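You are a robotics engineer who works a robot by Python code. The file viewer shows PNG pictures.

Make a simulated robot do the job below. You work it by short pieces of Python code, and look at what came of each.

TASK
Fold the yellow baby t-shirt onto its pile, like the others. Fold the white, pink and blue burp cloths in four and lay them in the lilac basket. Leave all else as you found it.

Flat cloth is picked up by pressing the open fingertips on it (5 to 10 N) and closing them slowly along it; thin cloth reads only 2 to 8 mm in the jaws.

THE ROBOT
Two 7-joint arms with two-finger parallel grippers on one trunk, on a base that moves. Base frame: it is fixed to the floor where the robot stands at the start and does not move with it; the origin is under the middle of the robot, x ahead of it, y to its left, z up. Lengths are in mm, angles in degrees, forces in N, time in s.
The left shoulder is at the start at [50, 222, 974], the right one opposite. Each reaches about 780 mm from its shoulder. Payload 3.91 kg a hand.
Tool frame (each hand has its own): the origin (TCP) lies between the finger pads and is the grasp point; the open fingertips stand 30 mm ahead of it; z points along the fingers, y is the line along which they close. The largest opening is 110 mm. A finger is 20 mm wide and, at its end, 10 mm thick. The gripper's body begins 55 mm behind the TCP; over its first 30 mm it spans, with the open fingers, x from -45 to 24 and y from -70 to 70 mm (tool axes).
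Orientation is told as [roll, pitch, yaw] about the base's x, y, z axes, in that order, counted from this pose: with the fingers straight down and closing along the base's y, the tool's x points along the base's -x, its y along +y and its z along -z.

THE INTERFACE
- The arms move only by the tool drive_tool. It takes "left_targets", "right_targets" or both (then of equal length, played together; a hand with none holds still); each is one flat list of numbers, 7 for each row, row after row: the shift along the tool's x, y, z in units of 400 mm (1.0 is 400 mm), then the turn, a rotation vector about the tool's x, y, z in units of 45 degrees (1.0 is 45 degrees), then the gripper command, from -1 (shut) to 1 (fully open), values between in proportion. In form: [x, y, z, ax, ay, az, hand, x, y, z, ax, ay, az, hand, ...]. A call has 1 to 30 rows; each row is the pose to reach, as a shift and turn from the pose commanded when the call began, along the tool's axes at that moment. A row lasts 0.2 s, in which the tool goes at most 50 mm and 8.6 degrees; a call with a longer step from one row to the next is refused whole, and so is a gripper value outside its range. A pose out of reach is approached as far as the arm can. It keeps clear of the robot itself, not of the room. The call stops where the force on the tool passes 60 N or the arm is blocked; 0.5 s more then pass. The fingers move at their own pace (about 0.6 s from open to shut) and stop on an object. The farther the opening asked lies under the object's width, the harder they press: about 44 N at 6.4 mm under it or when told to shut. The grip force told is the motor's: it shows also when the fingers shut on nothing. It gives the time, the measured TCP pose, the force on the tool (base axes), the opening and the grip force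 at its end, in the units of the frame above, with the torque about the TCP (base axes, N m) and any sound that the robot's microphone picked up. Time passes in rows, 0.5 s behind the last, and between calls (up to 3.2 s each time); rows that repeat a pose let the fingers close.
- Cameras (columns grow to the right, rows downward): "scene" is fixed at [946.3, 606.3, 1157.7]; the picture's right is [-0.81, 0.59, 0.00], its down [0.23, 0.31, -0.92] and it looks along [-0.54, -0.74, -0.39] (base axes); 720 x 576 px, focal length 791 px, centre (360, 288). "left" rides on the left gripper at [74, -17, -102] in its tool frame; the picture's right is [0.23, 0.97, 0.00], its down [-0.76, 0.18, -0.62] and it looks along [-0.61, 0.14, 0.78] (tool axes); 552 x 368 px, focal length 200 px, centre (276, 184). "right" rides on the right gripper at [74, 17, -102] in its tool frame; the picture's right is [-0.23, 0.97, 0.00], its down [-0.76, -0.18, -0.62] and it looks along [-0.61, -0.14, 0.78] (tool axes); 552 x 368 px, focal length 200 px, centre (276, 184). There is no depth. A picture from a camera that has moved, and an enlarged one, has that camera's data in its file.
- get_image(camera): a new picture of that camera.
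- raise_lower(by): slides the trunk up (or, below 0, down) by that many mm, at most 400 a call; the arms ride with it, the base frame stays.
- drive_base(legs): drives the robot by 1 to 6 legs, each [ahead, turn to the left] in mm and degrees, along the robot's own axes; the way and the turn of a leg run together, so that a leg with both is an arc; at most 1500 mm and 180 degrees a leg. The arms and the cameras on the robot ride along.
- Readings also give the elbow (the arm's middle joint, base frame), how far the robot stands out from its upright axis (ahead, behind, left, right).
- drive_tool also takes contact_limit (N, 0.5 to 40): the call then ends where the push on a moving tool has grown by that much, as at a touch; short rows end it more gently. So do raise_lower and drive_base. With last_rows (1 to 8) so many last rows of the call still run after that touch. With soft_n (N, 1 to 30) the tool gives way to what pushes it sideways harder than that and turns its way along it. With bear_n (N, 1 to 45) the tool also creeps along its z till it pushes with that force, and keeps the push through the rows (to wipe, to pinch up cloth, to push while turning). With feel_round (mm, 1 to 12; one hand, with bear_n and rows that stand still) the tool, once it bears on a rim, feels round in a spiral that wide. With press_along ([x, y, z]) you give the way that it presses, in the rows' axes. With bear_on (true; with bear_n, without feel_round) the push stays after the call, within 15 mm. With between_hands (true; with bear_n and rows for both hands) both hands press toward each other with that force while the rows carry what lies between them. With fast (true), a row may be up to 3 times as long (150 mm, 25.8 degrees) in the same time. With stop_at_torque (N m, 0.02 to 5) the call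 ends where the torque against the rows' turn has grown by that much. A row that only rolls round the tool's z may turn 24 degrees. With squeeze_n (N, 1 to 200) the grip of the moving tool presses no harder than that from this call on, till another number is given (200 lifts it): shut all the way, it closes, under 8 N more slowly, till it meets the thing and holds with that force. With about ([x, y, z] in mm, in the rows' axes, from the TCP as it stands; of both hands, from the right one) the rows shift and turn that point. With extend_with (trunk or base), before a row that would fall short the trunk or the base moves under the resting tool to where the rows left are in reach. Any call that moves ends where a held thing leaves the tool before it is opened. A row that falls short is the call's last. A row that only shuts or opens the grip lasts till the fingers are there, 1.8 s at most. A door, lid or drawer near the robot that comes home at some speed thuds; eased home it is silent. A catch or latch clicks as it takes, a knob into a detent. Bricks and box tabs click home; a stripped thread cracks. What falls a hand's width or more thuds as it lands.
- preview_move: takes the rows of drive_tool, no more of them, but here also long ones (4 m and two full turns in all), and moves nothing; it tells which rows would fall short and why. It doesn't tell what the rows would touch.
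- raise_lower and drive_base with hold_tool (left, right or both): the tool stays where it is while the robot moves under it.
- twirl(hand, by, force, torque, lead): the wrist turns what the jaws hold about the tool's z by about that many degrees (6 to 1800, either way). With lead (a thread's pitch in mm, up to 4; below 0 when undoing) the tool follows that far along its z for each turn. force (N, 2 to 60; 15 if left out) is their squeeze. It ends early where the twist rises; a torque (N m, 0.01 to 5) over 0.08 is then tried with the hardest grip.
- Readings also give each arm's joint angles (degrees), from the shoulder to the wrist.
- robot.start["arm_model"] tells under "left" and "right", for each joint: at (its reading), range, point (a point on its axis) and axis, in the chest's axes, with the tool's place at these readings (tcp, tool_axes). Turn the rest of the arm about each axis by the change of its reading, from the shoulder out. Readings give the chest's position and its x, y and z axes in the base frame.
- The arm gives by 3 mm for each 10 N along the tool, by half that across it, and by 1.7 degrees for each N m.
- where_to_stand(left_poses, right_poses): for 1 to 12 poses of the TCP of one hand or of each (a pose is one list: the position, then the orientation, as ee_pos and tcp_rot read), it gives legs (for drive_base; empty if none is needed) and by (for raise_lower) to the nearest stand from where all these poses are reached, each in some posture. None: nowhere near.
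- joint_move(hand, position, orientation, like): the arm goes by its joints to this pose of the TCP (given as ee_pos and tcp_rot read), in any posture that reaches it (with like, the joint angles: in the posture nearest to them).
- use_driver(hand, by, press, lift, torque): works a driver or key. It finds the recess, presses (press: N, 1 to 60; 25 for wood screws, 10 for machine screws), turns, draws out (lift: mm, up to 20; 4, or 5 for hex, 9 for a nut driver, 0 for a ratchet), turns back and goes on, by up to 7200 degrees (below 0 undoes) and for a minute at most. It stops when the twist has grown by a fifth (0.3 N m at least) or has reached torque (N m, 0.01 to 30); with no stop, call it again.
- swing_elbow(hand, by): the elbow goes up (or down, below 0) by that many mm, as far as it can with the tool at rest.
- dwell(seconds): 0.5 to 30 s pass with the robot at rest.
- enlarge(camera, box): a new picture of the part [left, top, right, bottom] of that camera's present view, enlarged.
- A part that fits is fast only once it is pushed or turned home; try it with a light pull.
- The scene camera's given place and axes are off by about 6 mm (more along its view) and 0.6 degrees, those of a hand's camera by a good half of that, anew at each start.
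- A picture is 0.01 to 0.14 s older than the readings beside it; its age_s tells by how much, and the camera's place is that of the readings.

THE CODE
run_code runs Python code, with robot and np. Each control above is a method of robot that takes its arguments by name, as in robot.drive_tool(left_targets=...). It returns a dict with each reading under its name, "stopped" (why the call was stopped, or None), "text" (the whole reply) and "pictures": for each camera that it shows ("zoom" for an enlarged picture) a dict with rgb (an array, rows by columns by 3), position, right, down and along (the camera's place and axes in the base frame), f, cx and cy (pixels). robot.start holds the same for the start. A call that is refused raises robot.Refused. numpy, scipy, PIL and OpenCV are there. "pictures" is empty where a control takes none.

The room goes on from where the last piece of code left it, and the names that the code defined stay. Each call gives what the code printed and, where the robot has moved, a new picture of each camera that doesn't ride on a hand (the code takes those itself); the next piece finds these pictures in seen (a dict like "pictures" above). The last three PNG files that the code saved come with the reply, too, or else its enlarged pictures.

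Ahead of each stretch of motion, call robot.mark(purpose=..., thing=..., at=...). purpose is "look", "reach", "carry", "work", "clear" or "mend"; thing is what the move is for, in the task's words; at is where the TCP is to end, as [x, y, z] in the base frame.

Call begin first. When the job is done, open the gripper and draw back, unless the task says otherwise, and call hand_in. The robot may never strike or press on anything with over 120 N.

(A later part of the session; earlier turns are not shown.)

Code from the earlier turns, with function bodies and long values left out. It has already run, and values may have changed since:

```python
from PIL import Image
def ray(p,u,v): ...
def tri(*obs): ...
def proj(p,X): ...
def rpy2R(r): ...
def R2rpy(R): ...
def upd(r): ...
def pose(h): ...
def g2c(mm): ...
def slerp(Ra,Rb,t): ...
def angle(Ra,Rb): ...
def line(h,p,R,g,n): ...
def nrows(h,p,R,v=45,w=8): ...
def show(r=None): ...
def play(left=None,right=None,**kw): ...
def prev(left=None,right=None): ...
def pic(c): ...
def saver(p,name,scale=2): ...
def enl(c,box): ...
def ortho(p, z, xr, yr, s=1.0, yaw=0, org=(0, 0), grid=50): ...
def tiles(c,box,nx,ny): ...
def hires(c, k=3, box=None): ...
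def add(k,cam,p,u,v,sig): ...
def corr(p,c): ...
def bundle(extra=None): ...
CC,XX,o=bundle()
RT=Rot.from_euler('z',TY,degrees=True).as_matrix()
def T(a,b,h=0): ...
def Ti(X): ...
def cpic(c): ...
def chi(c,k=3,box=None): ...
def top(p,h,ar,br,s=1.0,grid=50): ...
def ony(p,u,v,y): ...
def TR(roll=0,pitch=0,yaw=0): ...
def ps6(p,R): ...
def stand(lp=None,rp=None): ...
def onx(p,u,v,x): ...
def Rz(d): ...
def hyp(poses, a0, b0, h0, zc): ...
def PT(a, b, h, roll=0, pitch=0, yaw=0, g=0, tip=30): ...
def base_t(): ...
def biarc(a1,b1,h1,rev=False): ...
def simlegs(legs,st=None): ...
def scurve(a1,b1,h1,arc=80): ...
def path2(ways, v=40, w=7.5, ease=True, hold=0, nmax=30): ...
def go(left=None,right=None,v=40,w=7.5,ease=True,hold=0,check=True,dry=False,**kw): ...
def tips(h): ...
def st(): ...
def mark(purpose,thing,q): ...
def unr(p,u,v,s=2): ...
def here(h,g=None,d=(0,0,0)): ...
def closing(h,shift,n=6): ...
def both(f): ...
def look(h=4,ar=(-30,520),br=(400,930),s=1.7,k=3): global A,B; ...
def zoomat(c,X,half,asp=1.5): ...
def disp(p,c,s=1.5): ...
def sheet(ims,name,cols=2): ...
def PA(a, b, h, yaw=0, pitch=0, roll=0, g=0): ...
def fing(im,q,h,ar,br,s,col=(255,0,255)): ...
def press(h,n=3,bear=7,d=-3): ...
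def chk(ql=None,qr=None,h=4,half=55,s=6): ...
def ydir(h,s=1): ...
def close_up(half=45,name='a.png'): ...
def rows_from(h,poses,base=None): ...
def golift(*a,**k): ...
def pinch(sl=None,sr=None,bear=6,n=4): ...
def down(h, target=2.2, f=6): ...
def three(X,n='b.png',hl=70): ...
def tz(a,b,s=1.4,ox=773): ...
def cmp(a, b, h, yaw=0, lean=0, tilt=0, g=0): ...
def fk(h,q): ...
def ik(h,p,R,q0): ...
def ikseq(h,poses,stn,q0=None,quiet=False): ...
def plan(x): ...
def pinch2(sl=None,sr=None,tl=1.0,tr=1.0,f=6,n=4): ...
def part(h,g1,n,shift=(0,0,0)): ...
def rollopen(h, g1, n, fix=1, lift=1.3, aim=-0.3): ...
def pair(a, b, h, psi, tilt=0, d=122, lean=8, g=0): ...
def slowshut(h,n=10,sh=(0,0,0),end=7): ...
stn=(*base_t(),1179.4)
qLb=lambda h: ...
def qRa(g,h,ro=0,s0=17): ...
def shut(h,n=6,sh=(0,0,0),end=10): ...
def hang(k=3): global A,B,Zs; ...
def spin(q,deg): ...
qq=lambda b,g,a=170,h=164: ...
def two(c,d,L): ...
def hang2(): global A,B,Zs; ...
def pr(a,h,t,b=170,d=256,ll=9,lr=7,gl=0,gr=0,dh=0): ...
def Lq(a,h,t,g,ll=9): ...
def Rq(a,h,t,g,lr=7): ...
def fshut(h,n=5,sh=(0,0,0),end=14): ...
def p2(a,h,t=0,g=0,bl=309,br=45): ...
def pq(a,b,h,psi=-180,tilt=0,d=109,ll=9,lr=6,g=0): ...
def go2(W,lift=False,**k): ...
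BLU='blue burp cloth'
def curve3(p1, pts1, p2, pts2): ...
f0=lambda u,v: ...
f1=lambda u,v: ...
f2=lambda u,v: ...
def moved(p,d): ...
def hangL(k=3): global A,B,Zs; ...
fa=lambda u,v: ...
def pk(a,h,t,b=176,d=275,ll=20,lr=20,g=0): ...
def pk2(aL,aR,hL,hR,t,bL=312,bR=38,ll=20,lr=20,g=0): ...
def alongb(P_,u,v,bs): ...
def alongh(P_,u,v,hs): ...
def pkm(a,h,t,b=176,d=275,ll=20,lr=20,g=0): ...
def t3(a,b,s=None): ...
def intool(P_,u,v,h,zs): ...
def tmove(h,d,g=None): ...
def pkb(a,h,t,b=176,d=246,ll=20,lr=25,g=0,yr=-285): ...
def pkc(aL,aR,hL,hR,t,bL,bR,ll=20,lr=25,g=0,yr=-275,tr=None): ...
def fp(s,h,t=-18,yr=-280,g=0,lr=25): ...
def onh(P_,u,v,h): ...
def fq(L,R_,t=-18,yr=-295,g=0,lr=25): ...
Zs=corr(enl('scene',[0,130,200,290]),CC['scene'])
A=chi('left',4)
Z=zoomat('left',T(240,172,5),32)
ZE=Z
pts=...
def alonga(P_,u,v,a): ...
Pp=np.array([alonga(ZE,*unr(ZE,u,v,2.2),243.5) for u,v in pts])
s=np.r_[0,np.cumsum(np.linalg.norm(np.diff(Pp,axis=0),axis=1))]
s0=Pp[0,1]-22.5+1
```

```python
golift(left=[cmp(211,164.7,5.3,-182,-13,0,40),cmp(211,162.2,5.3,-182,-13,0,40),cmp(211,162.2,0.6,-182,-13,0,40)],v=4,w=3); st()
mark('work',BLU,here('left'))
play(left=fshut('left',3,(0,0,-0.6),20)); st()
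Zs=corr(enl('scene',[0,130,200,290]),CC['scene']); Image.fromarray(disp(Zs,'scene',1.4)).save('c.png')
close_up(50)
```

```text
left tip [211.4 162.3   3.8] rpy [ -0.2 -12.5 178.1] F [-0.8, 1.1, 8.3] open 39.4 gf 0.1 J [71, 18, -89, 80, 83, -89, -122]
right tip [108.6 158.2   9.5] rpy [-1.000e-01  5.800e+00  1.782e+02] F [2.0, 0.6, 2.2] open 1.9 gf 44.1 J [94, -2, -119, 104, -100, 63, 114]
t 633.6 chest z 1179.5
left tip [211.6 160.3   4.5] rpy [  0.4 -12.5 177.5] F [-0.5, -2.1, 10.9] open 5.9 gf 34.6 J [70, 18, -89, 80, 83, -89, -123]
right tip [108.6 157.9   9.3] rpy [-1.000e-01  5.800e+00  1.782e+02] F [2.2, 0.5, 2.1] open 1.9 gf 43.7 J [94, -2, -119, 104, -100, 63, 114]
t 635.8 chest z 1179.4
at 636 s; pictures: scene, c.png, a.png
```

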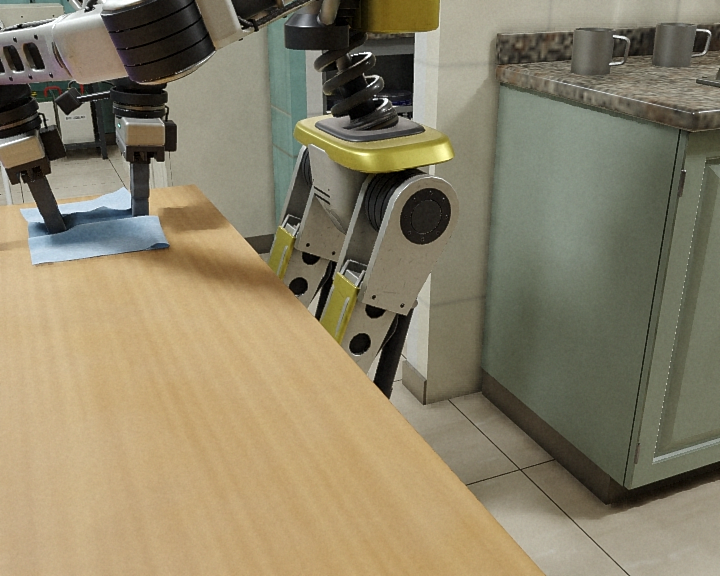

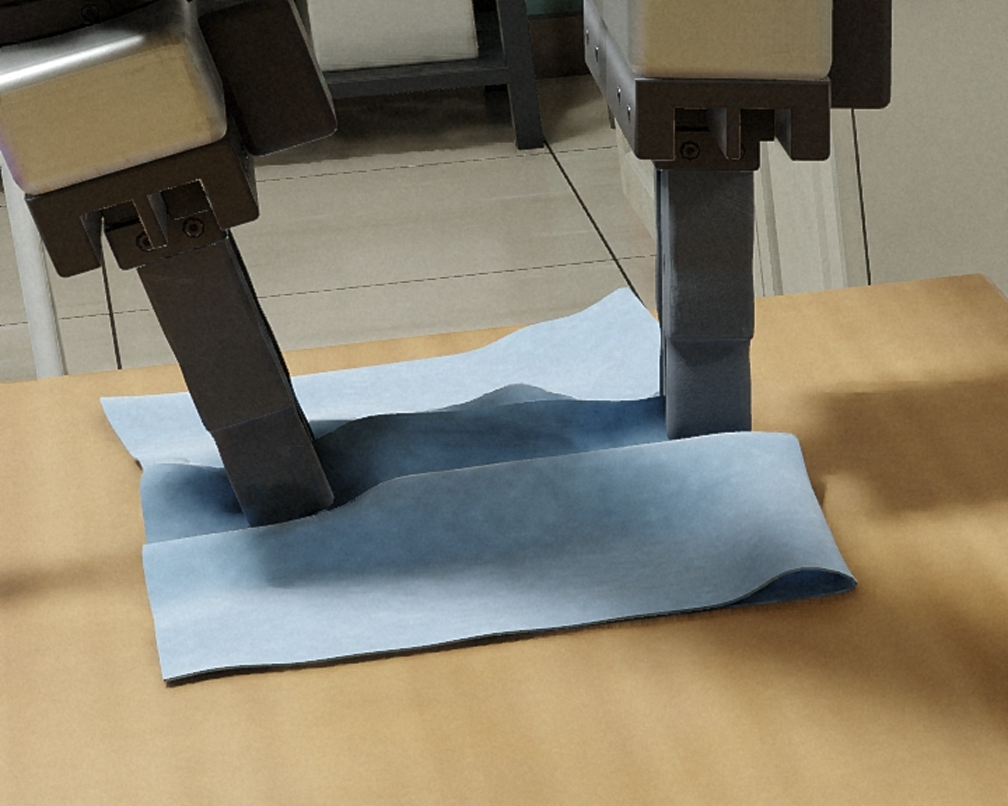

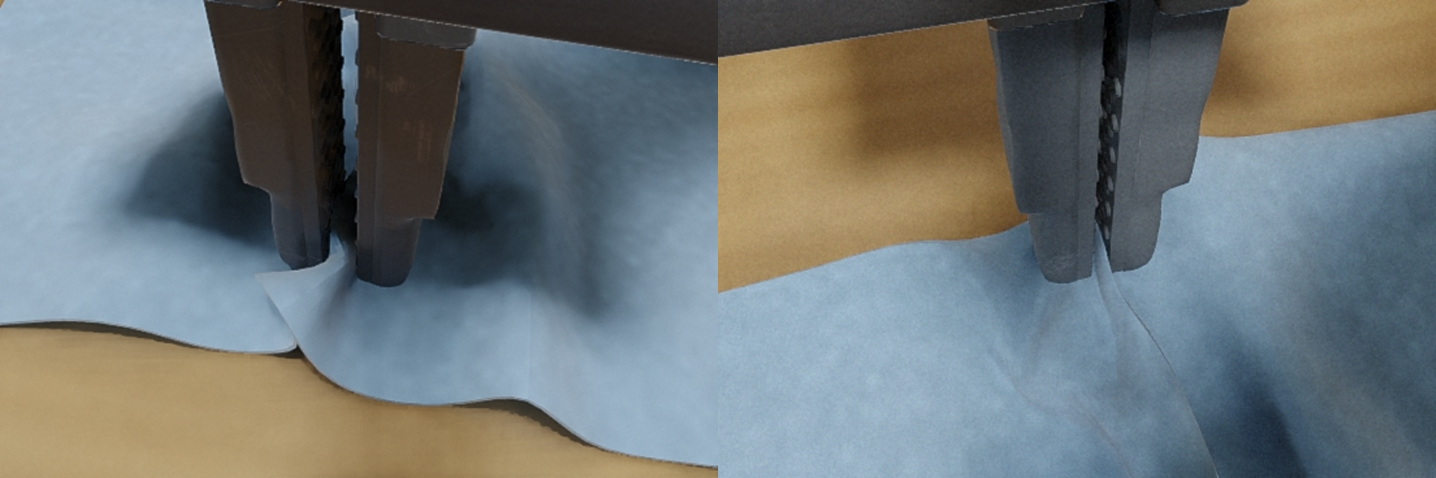

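```python
mark('work',BLU,cmp(211.5,160,175,-180,-11,0,0))
golift(left=[cmp(211.5,160,15,-181,-12.5,0,0),cmp(211.5,160,60,-180,-12,0,0)],right=[cmp(108.5,158.5,20,-181,6,0,0),cmp(108.5,159,64,-180,6,0,0)],v=14,w=4); st(); hang2()
```

```text
left tip [210.8 161.6  58.3] rpy [  -0.6  -12.6 -179.8] F [0.0, -0.3, -0.4] open 3.1 gf 21.4 J [75, 19, -85, 84, 87, -95, -117]
right tip [108.8 159.1  64.2] rpy [ -0.2   5.9 180. ] F [0.3, 0.3, -0.5] open 1.9 gf 43.9 J [99, 0, -113, 108, -94, 68, 111]
t 637.2 chest z 1179.4
at 637 s; pictures: scene, b.png, a.png, c.png
```

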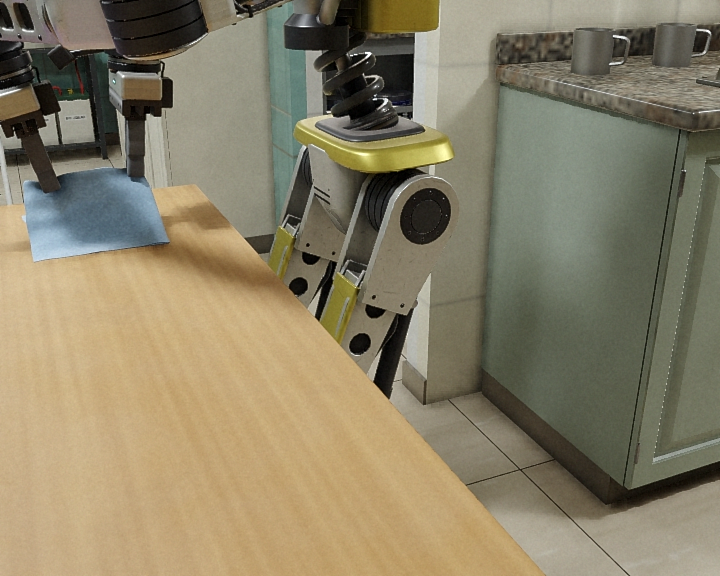

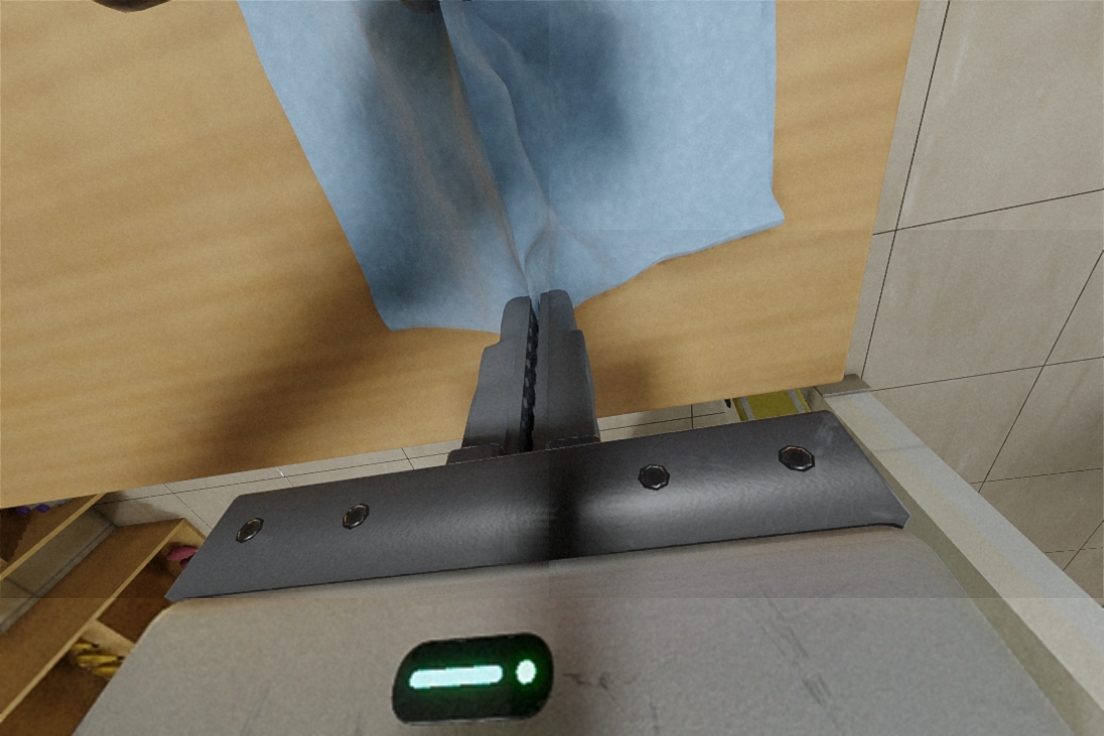

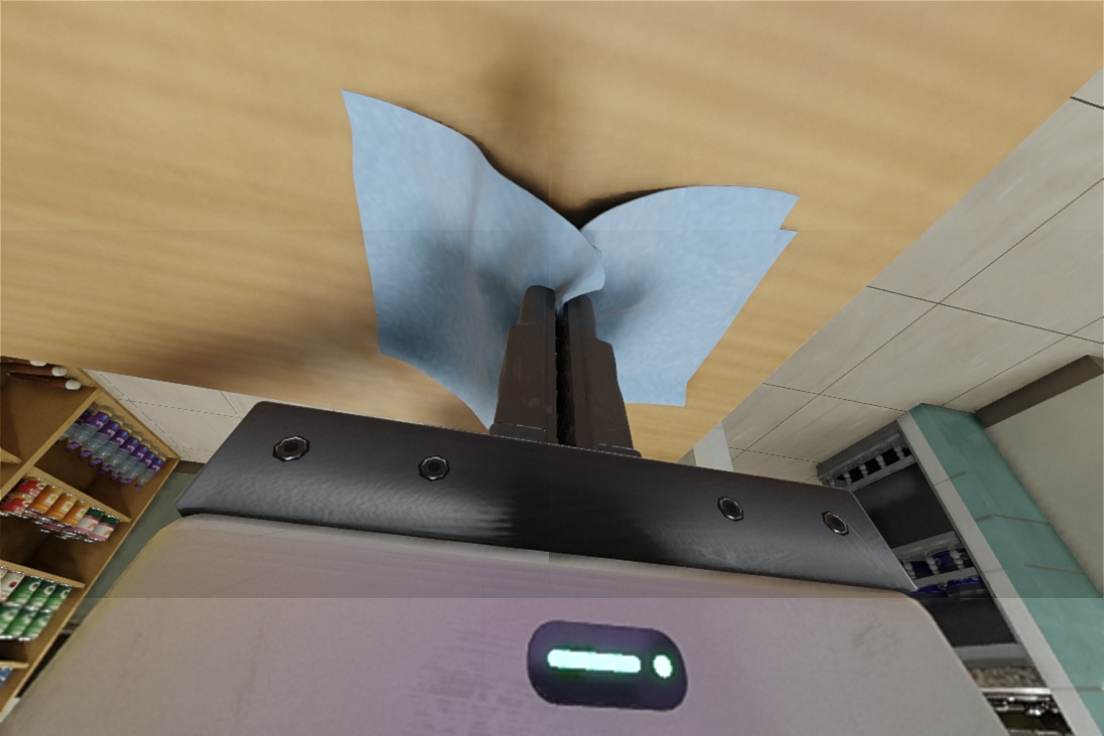

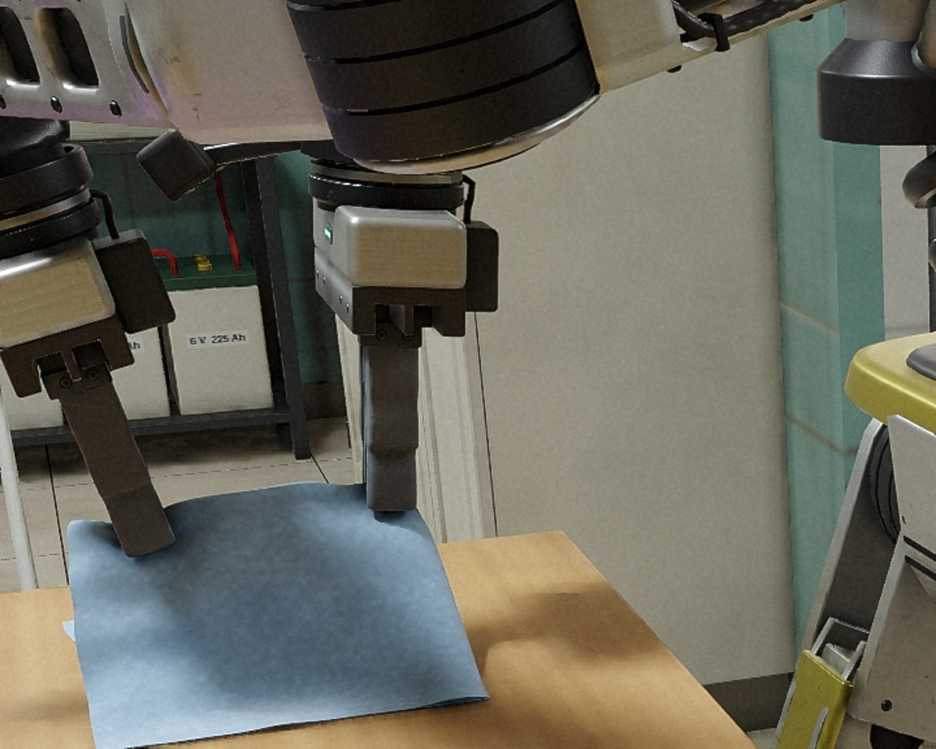

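```python
def pz(a,b,h,psi=-180,tilt=0,g=0,d=102.5,ll=12,lr=6.5):
    u=-np.array([np.cos(np.radians(psi)),np.sin(np.radians(psi))])*d/2
    return cmp(a+u[0],b+u[1],h-2,psi,-ll,tilt,g),cmp(a-u[0],b-u[1],h+2,psi,lr,tilt,g)
W=[pz(165,160,178)]
mark('work',BLU,W[-1][0])
go2(W,v=24,w=5); st(); hang2()
```

```text
left tip [215.7 159.3 176.2] rpy [-1.000e-01 -1.170e+01 -1.798e+02] F [-0.8, 1.1, -0.2] open 3.1 gf 22.3 J [89, 19, -82, 86, 99, -102, -114]
right tip [113.4 160.8 180. ] rpy [-1.000e-01  6.400e+00  1.799e+02] F [0.3, 0.7, 0.0] open 1.9 gf 44.0 J [110, 4, -100, 109, -79, 78, 105]
t 638.9 chest z 1179.7
at 640 s; pictures: scene, b.png, a.png, c.png
```

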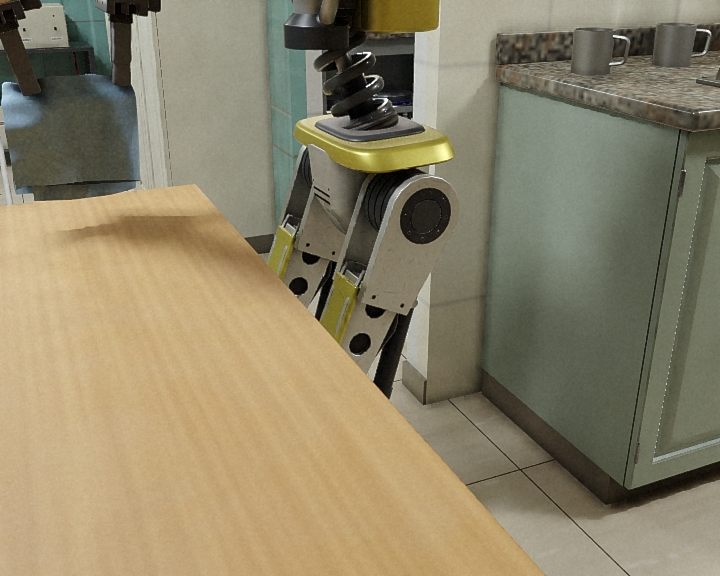

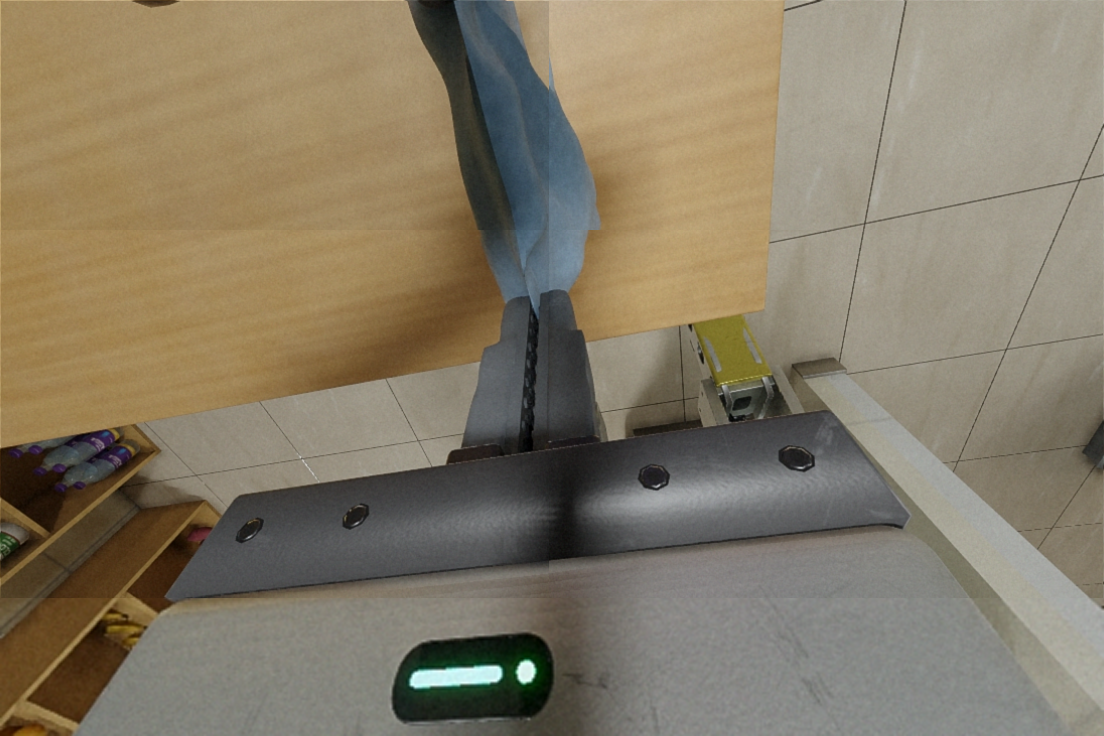

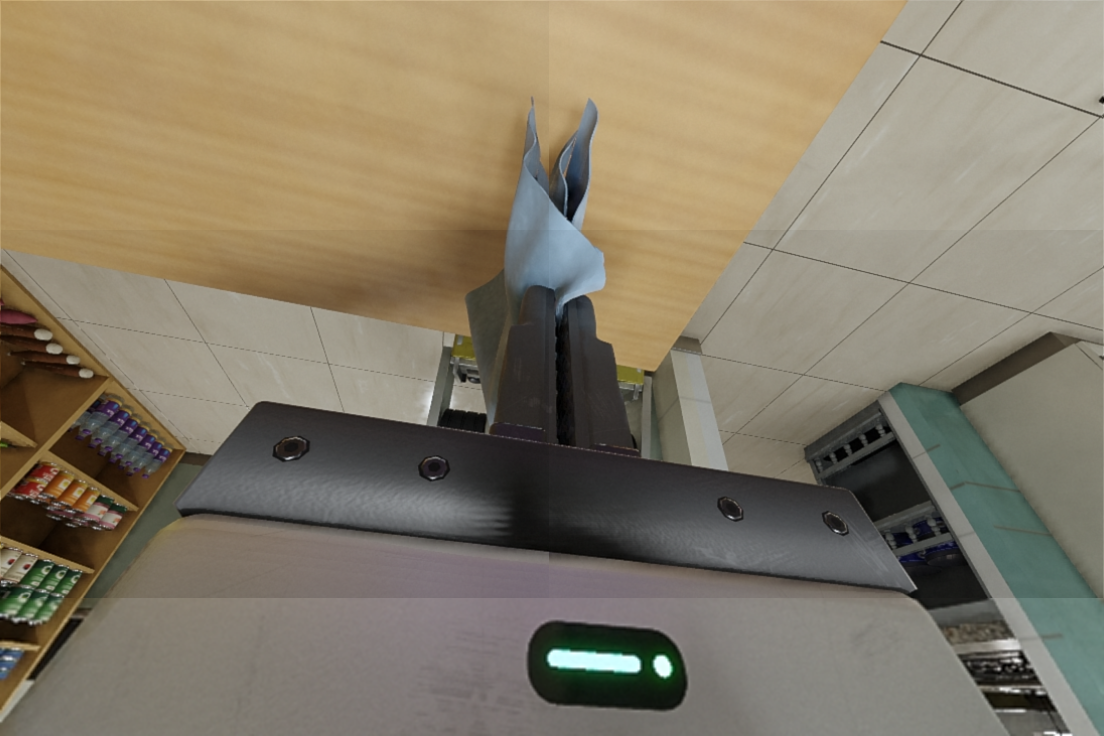

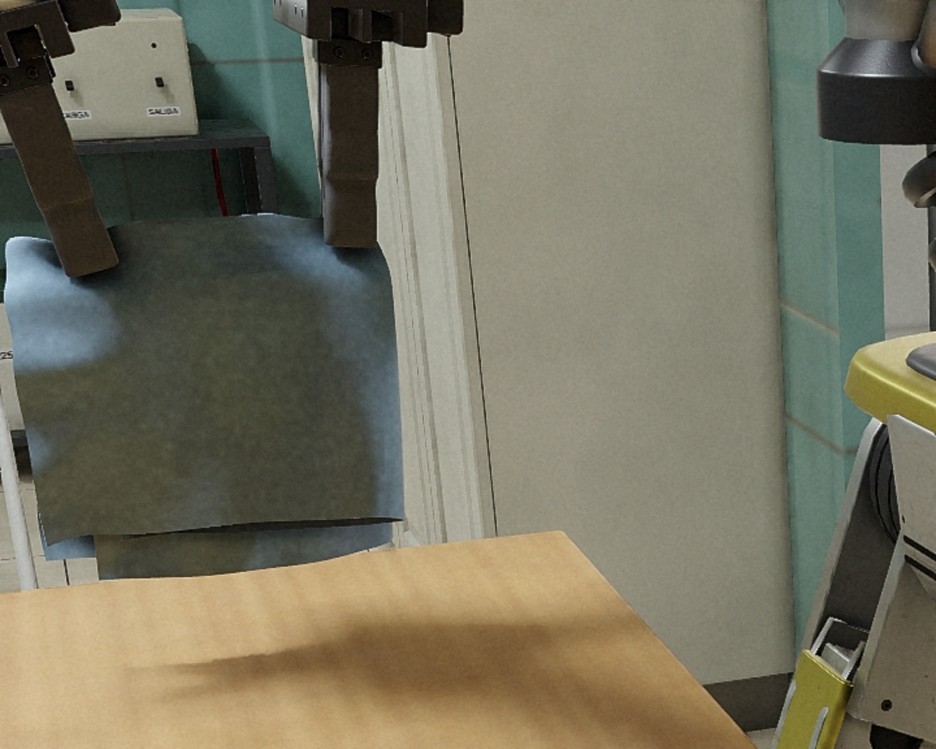

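```python
for u,v in((98,580),(47,558),(45,543),(403,520),(392,545)): print([p.tolist() for p in alongb(Zs,u/1.3,v/1.3,(145,175))])
W1=[pz(220,168,235,-165,5),pz(320,155,254,-130,18),pz(440,137,250,-97,39),pz(505,134,228,-90,46),pz(518,134,190,-90,46)]
for h,i in(('left',0),('right',1)): ikseq(h,[w[i] for w in W1],stn,quiet=True)
mark('carry',BLU,W1[-1][1])
go2(W1,v=38,w=7); st(); hang2()
```

```text
[[235.0, 145.0, 43.0], [235.0, 175.0, 51.0]]
[[254.0, 145.0, 55.0], [254.0, 175.0, 63.0]]
[[254.0, 145.0, 61.0], [253.0, 175.0, 69.0]]
[[103.0, 145.0, 55.0], [107.0, 175.0, 63.0]]
[[109.0, 145.0, 44.0], [113.0, 175.0, 52.0]]
left tip [518.5 185.6 187.1] rpy [ 46.6  -8.1 -98.8] F [1.1, 0.2, -3.0] open 2.8 gf 21.9 J [83, 15, -80, 56, 60, -49, -52]
right tip [517.6  82.8 192.6] rpy [ 46.4   4.1 -85.4] F [-1.0, 1.3, 1.5] open 1.9 gf 43.4 J [97, 8, -108, 55, -113, 48, -27]
t 645.2 chest z 1180.5
at 646 s; pictures: scene, b.png, a.png, c.png
```

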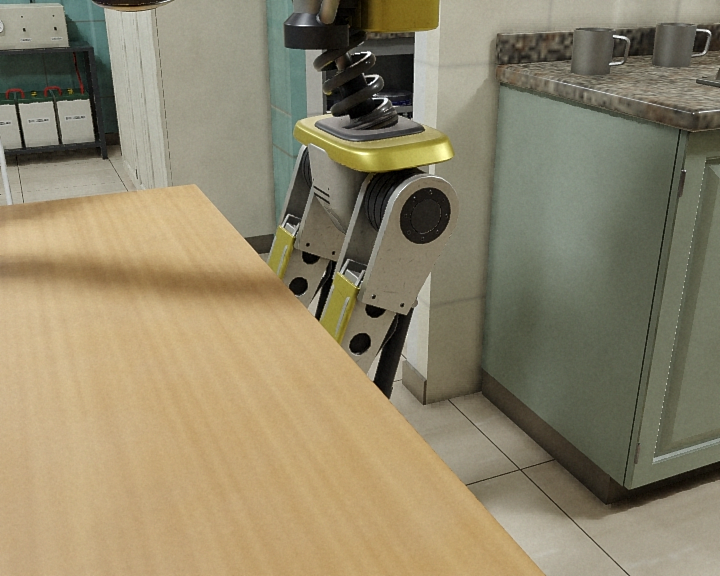

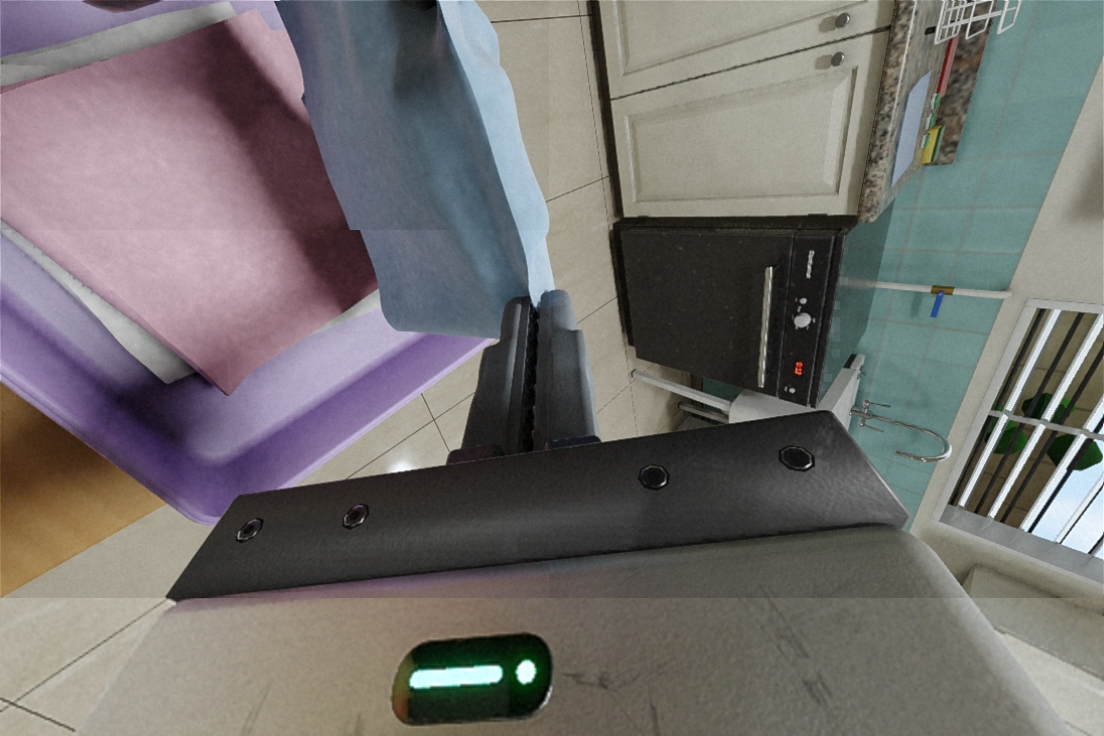

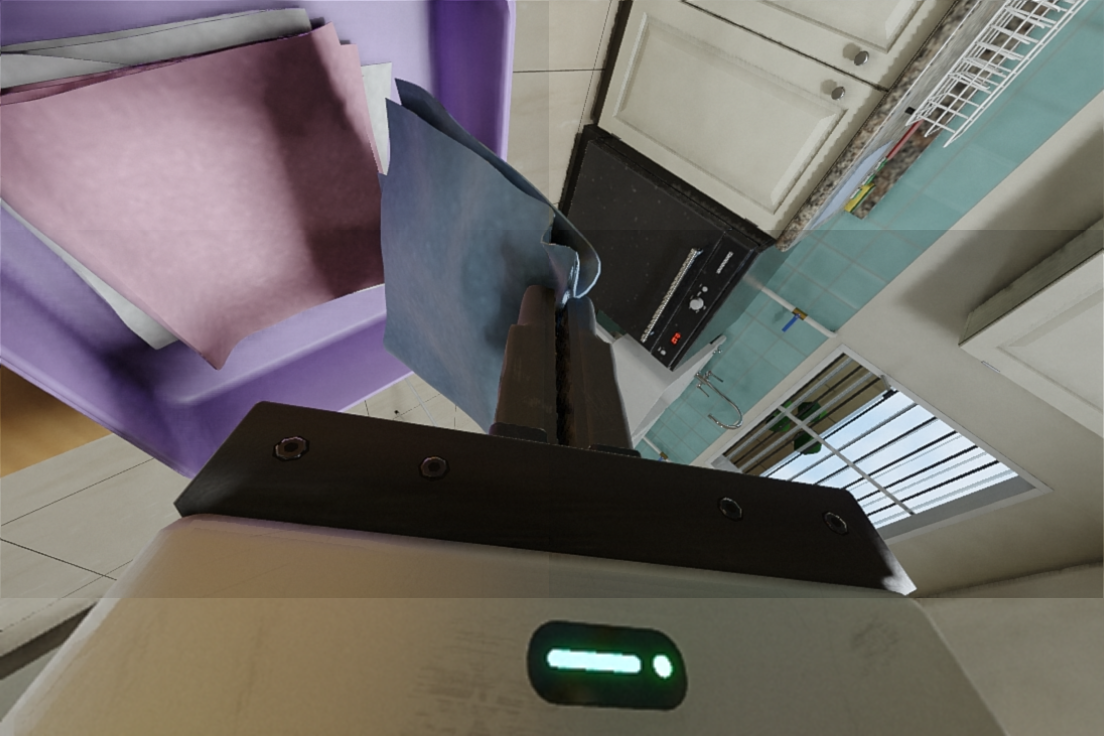

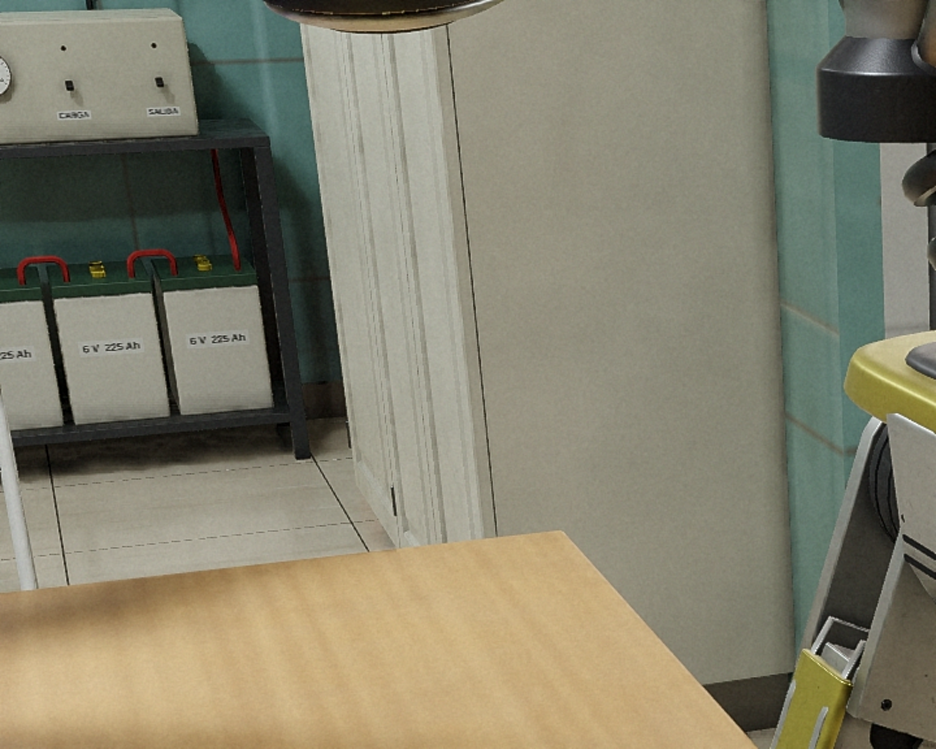

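```python
A=chi('left',2); B=chi('right',2)
Image.fromarray(B['rgb']).save('b.png'); Image.fromarray(A['rgb']).save('a.png')
x,e=tri((A,385,345),(B,385,326)); print(Ti(x),e)
for u,v in((387,98),(395,78),(379,174)): print([p.tolist() for p in alongh(A,u,v,(50,60,72))])
```

```text
[495.8  63.3  70.3] [1.9, 1.9]
[[525.1, 205.5, 50.0], [519.9, 209.6, 60.0], [513.7, 214.4, 72.0]]
[[530.0, 213.6, 50.0], [524.5, 217.2, 60.0], [518.0, 221.6, 72.0]]
[[517.0, 170.0, 50.0], [512.2, 175.8, 60.0], [506.4, 182.7, 72.0]]
at 646 s; pictures: b.png, a.png
```

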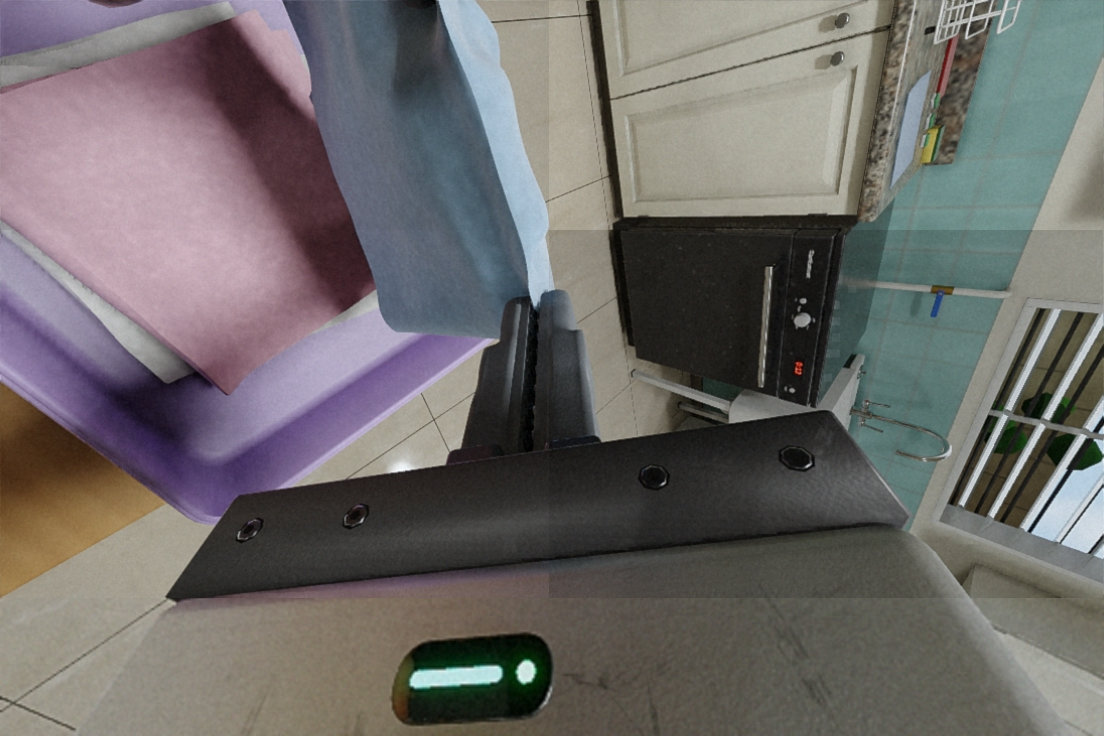

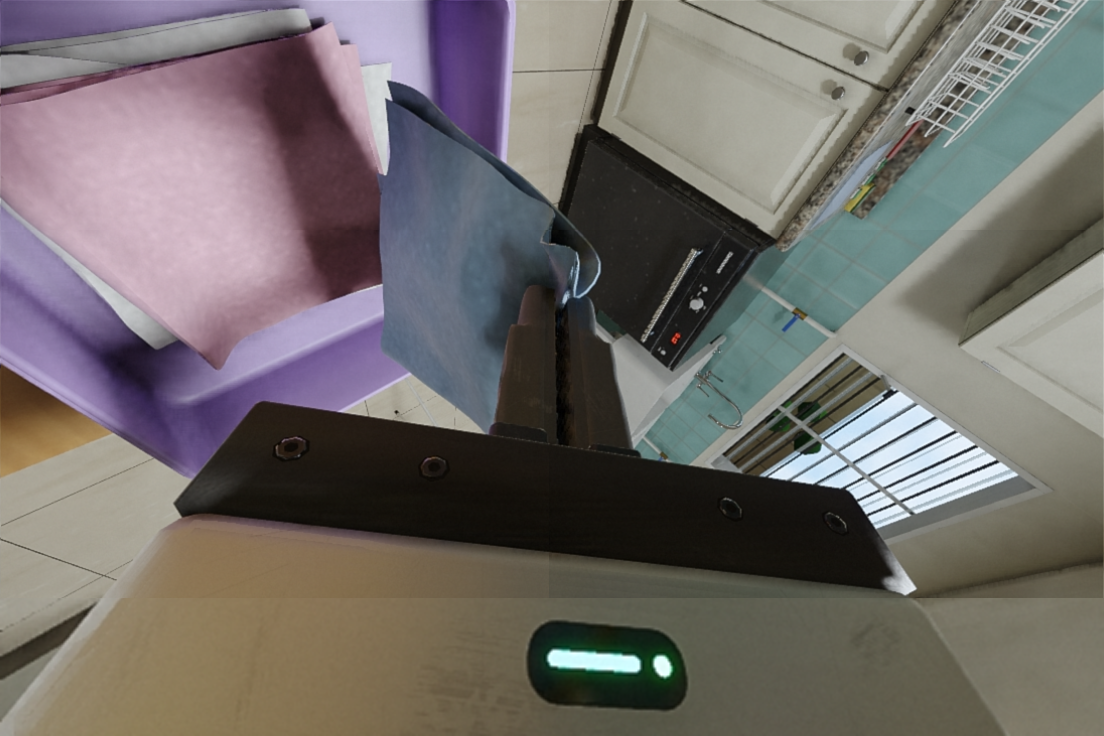

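```python
W2=[pz(536,134,165,-90,47),pz(530,134,146,-90,46),pz(508,134,128,-90,43),pz(478,134,104,-90,37),pz(445,134,74,-90,29),pz(418,134,48,-90,20),pz(403,134,35,-90,12)]
mark('carry',BLU,W2[-1][1])
go2(W2,v=26,w=6); st(); hang2()
```

```text
left tip [402.9 183.8  33.7] rpy [ 12.1 -12.1 -92.2] F [0.4, 1.6, -0.5] open 2.8 gf 20.9 J [74, 14, -81, 52, 78, -67, -57]
right tip [403.  83.  38.] rpy [ 12.    6.4 -88.8] F [0.8, 0.2, 1.4] open 2.2 gf 44.2 J [85, 7, -105, 51, -89, 62, -42]
t 649.2 chest z 1179.0
at 649 s; pictures: scene, b.png, a.png, c.png
```

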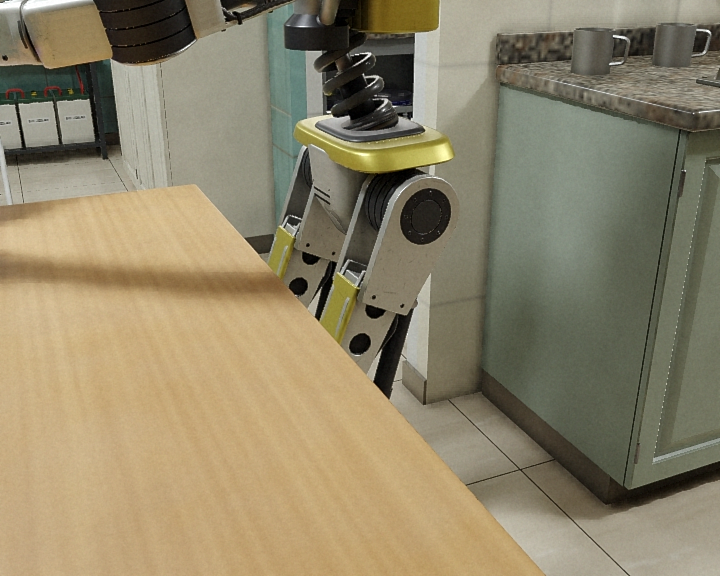

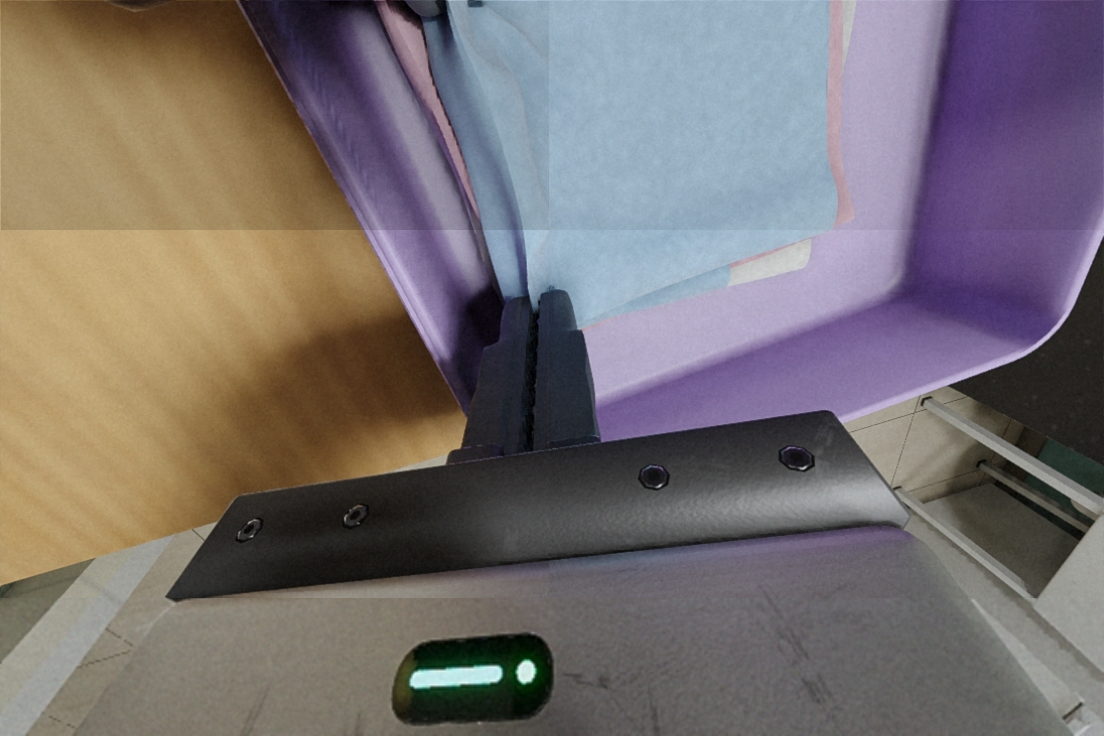

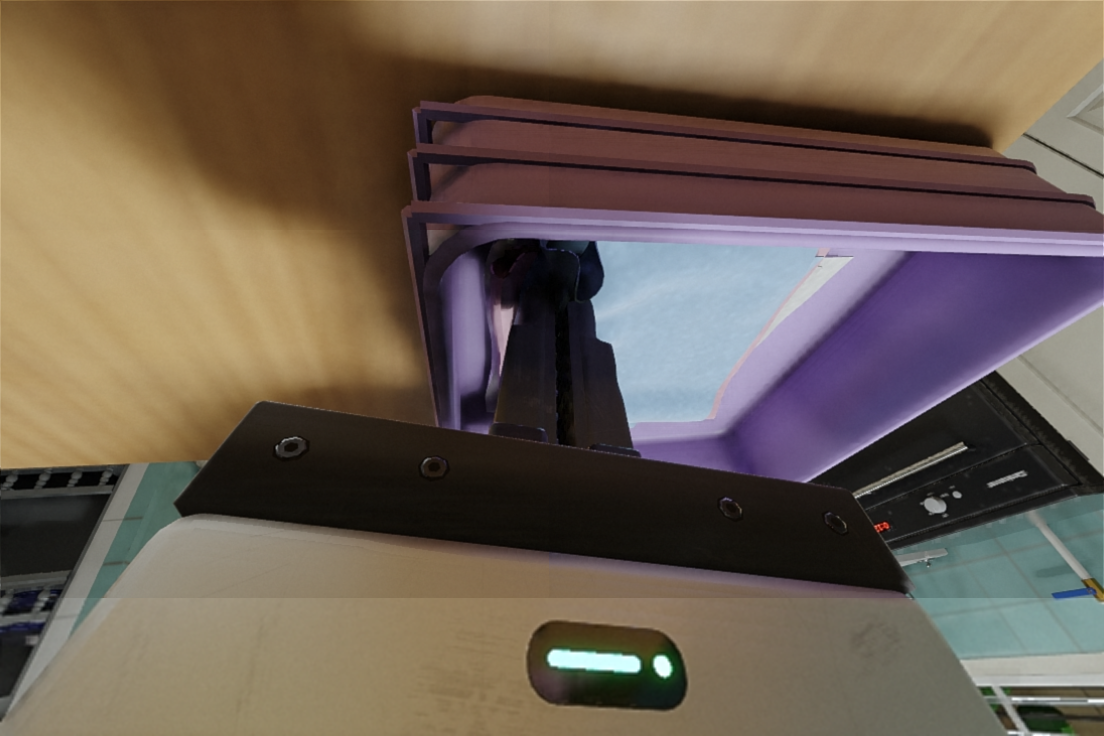

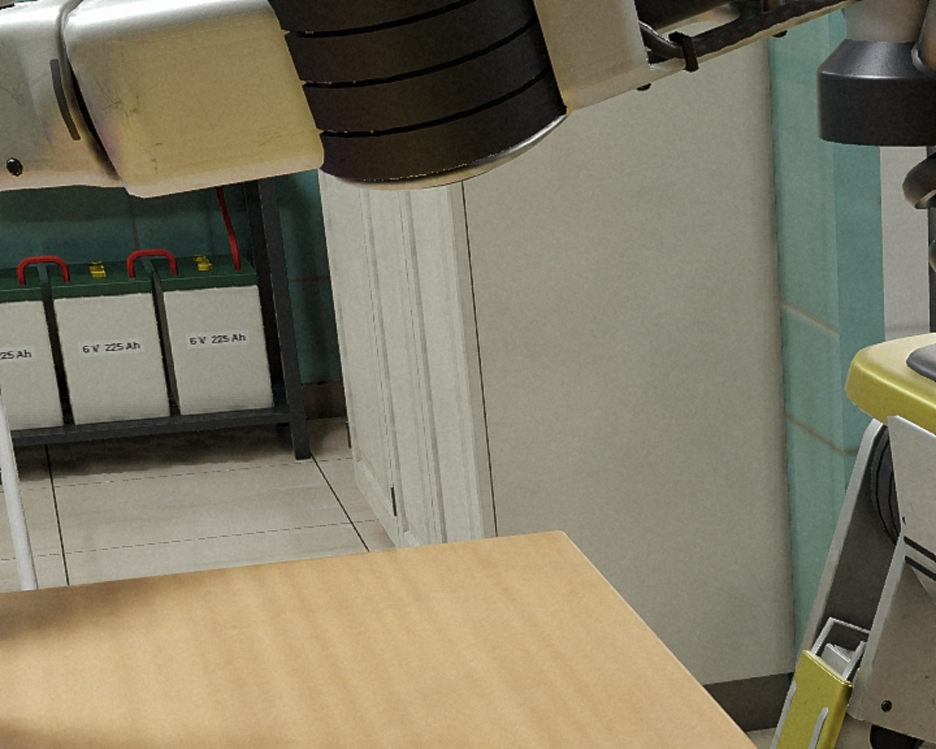

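```python
for u,v in((730,284),(838,226),(828,100),(853,215),(806,265)): print((u,v),onh(B,u,v,17))
Z=zoomat('right',T(450,110,20),85); Image.fromarray(np.clip(disp(Z,'right',2.0).astype(float)*1.2,0,255).astype(np.uint8)).save('b.png')
Z=zoomat('left',T(405,200,30),40); Image.fromarray(np.clip(255*(disp(Z,'left',2.0).astype(float)/255)**0.5,0,255).astype(np.uint8)).save('a.png')
```

```text
(730, 284) [488.6  62.3  17. ]
(838, 226) [539.7  75.3  17. ]
(828, 100) [527.5 125.9  17. ]
(853, 215) [546.3  78.4  17. ]
(806, 265) [526.1  60.9  17. ]
at 649 s; pictures: b.png, a.png
```

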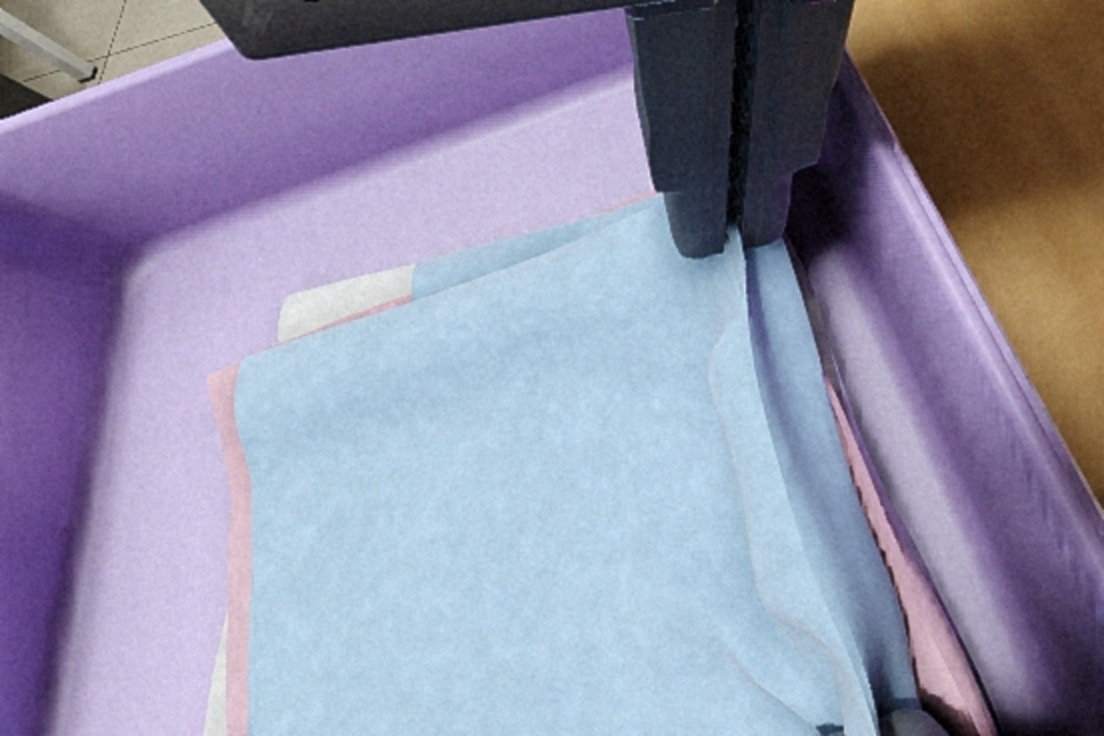

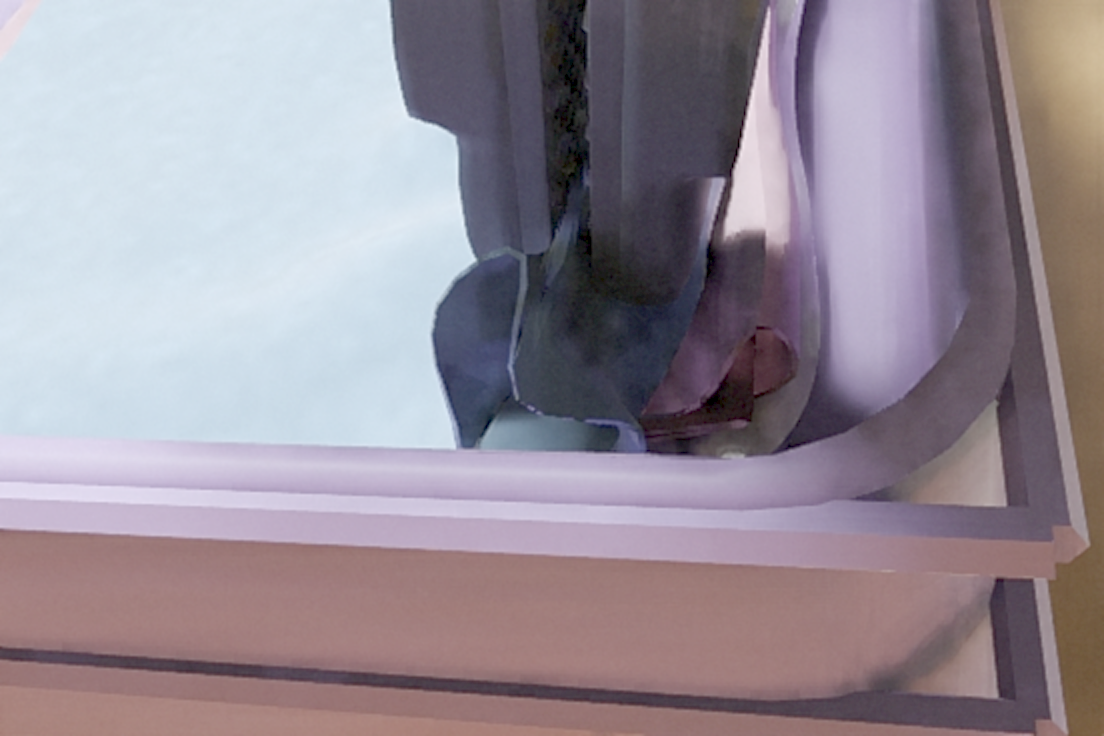

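```python
W3=[pz(392,134,41,-90,7),pz(380,134,42,-90,2)]
mark('carry',BLU,W3[-1][1])
go2(W3,v=9,w=4); st()
A=chi('left',2); B=chi('right',2)
Image.fromarray(B['rgb']).save('b.png'); Image.fromarray(A['rgb']).save('a.png')
Image.fromarray(top(B,19,(340,580),(20,240),3,10)).save('c.png')
```

```text
left tip [379.7 185.6  40.1] rpy [  2.4 -12.  -90.6] F [0.2, -0.3, -1.5] open 2.8 gf 21.2 J [75, 11, -80, 47, 83, -77, -60]
right tip [379.9  82.7  43.9] rpy [  2.1   6.7 -89.4] F [0.4, 0.3, 0.6] open 2.2 gf 43.8 J [84, 5, -102, 45, -82, 71, -49]
t 650.3 chest z 1179.0
at 650 s; pictures: scene, b.png, a.png, c.png
```

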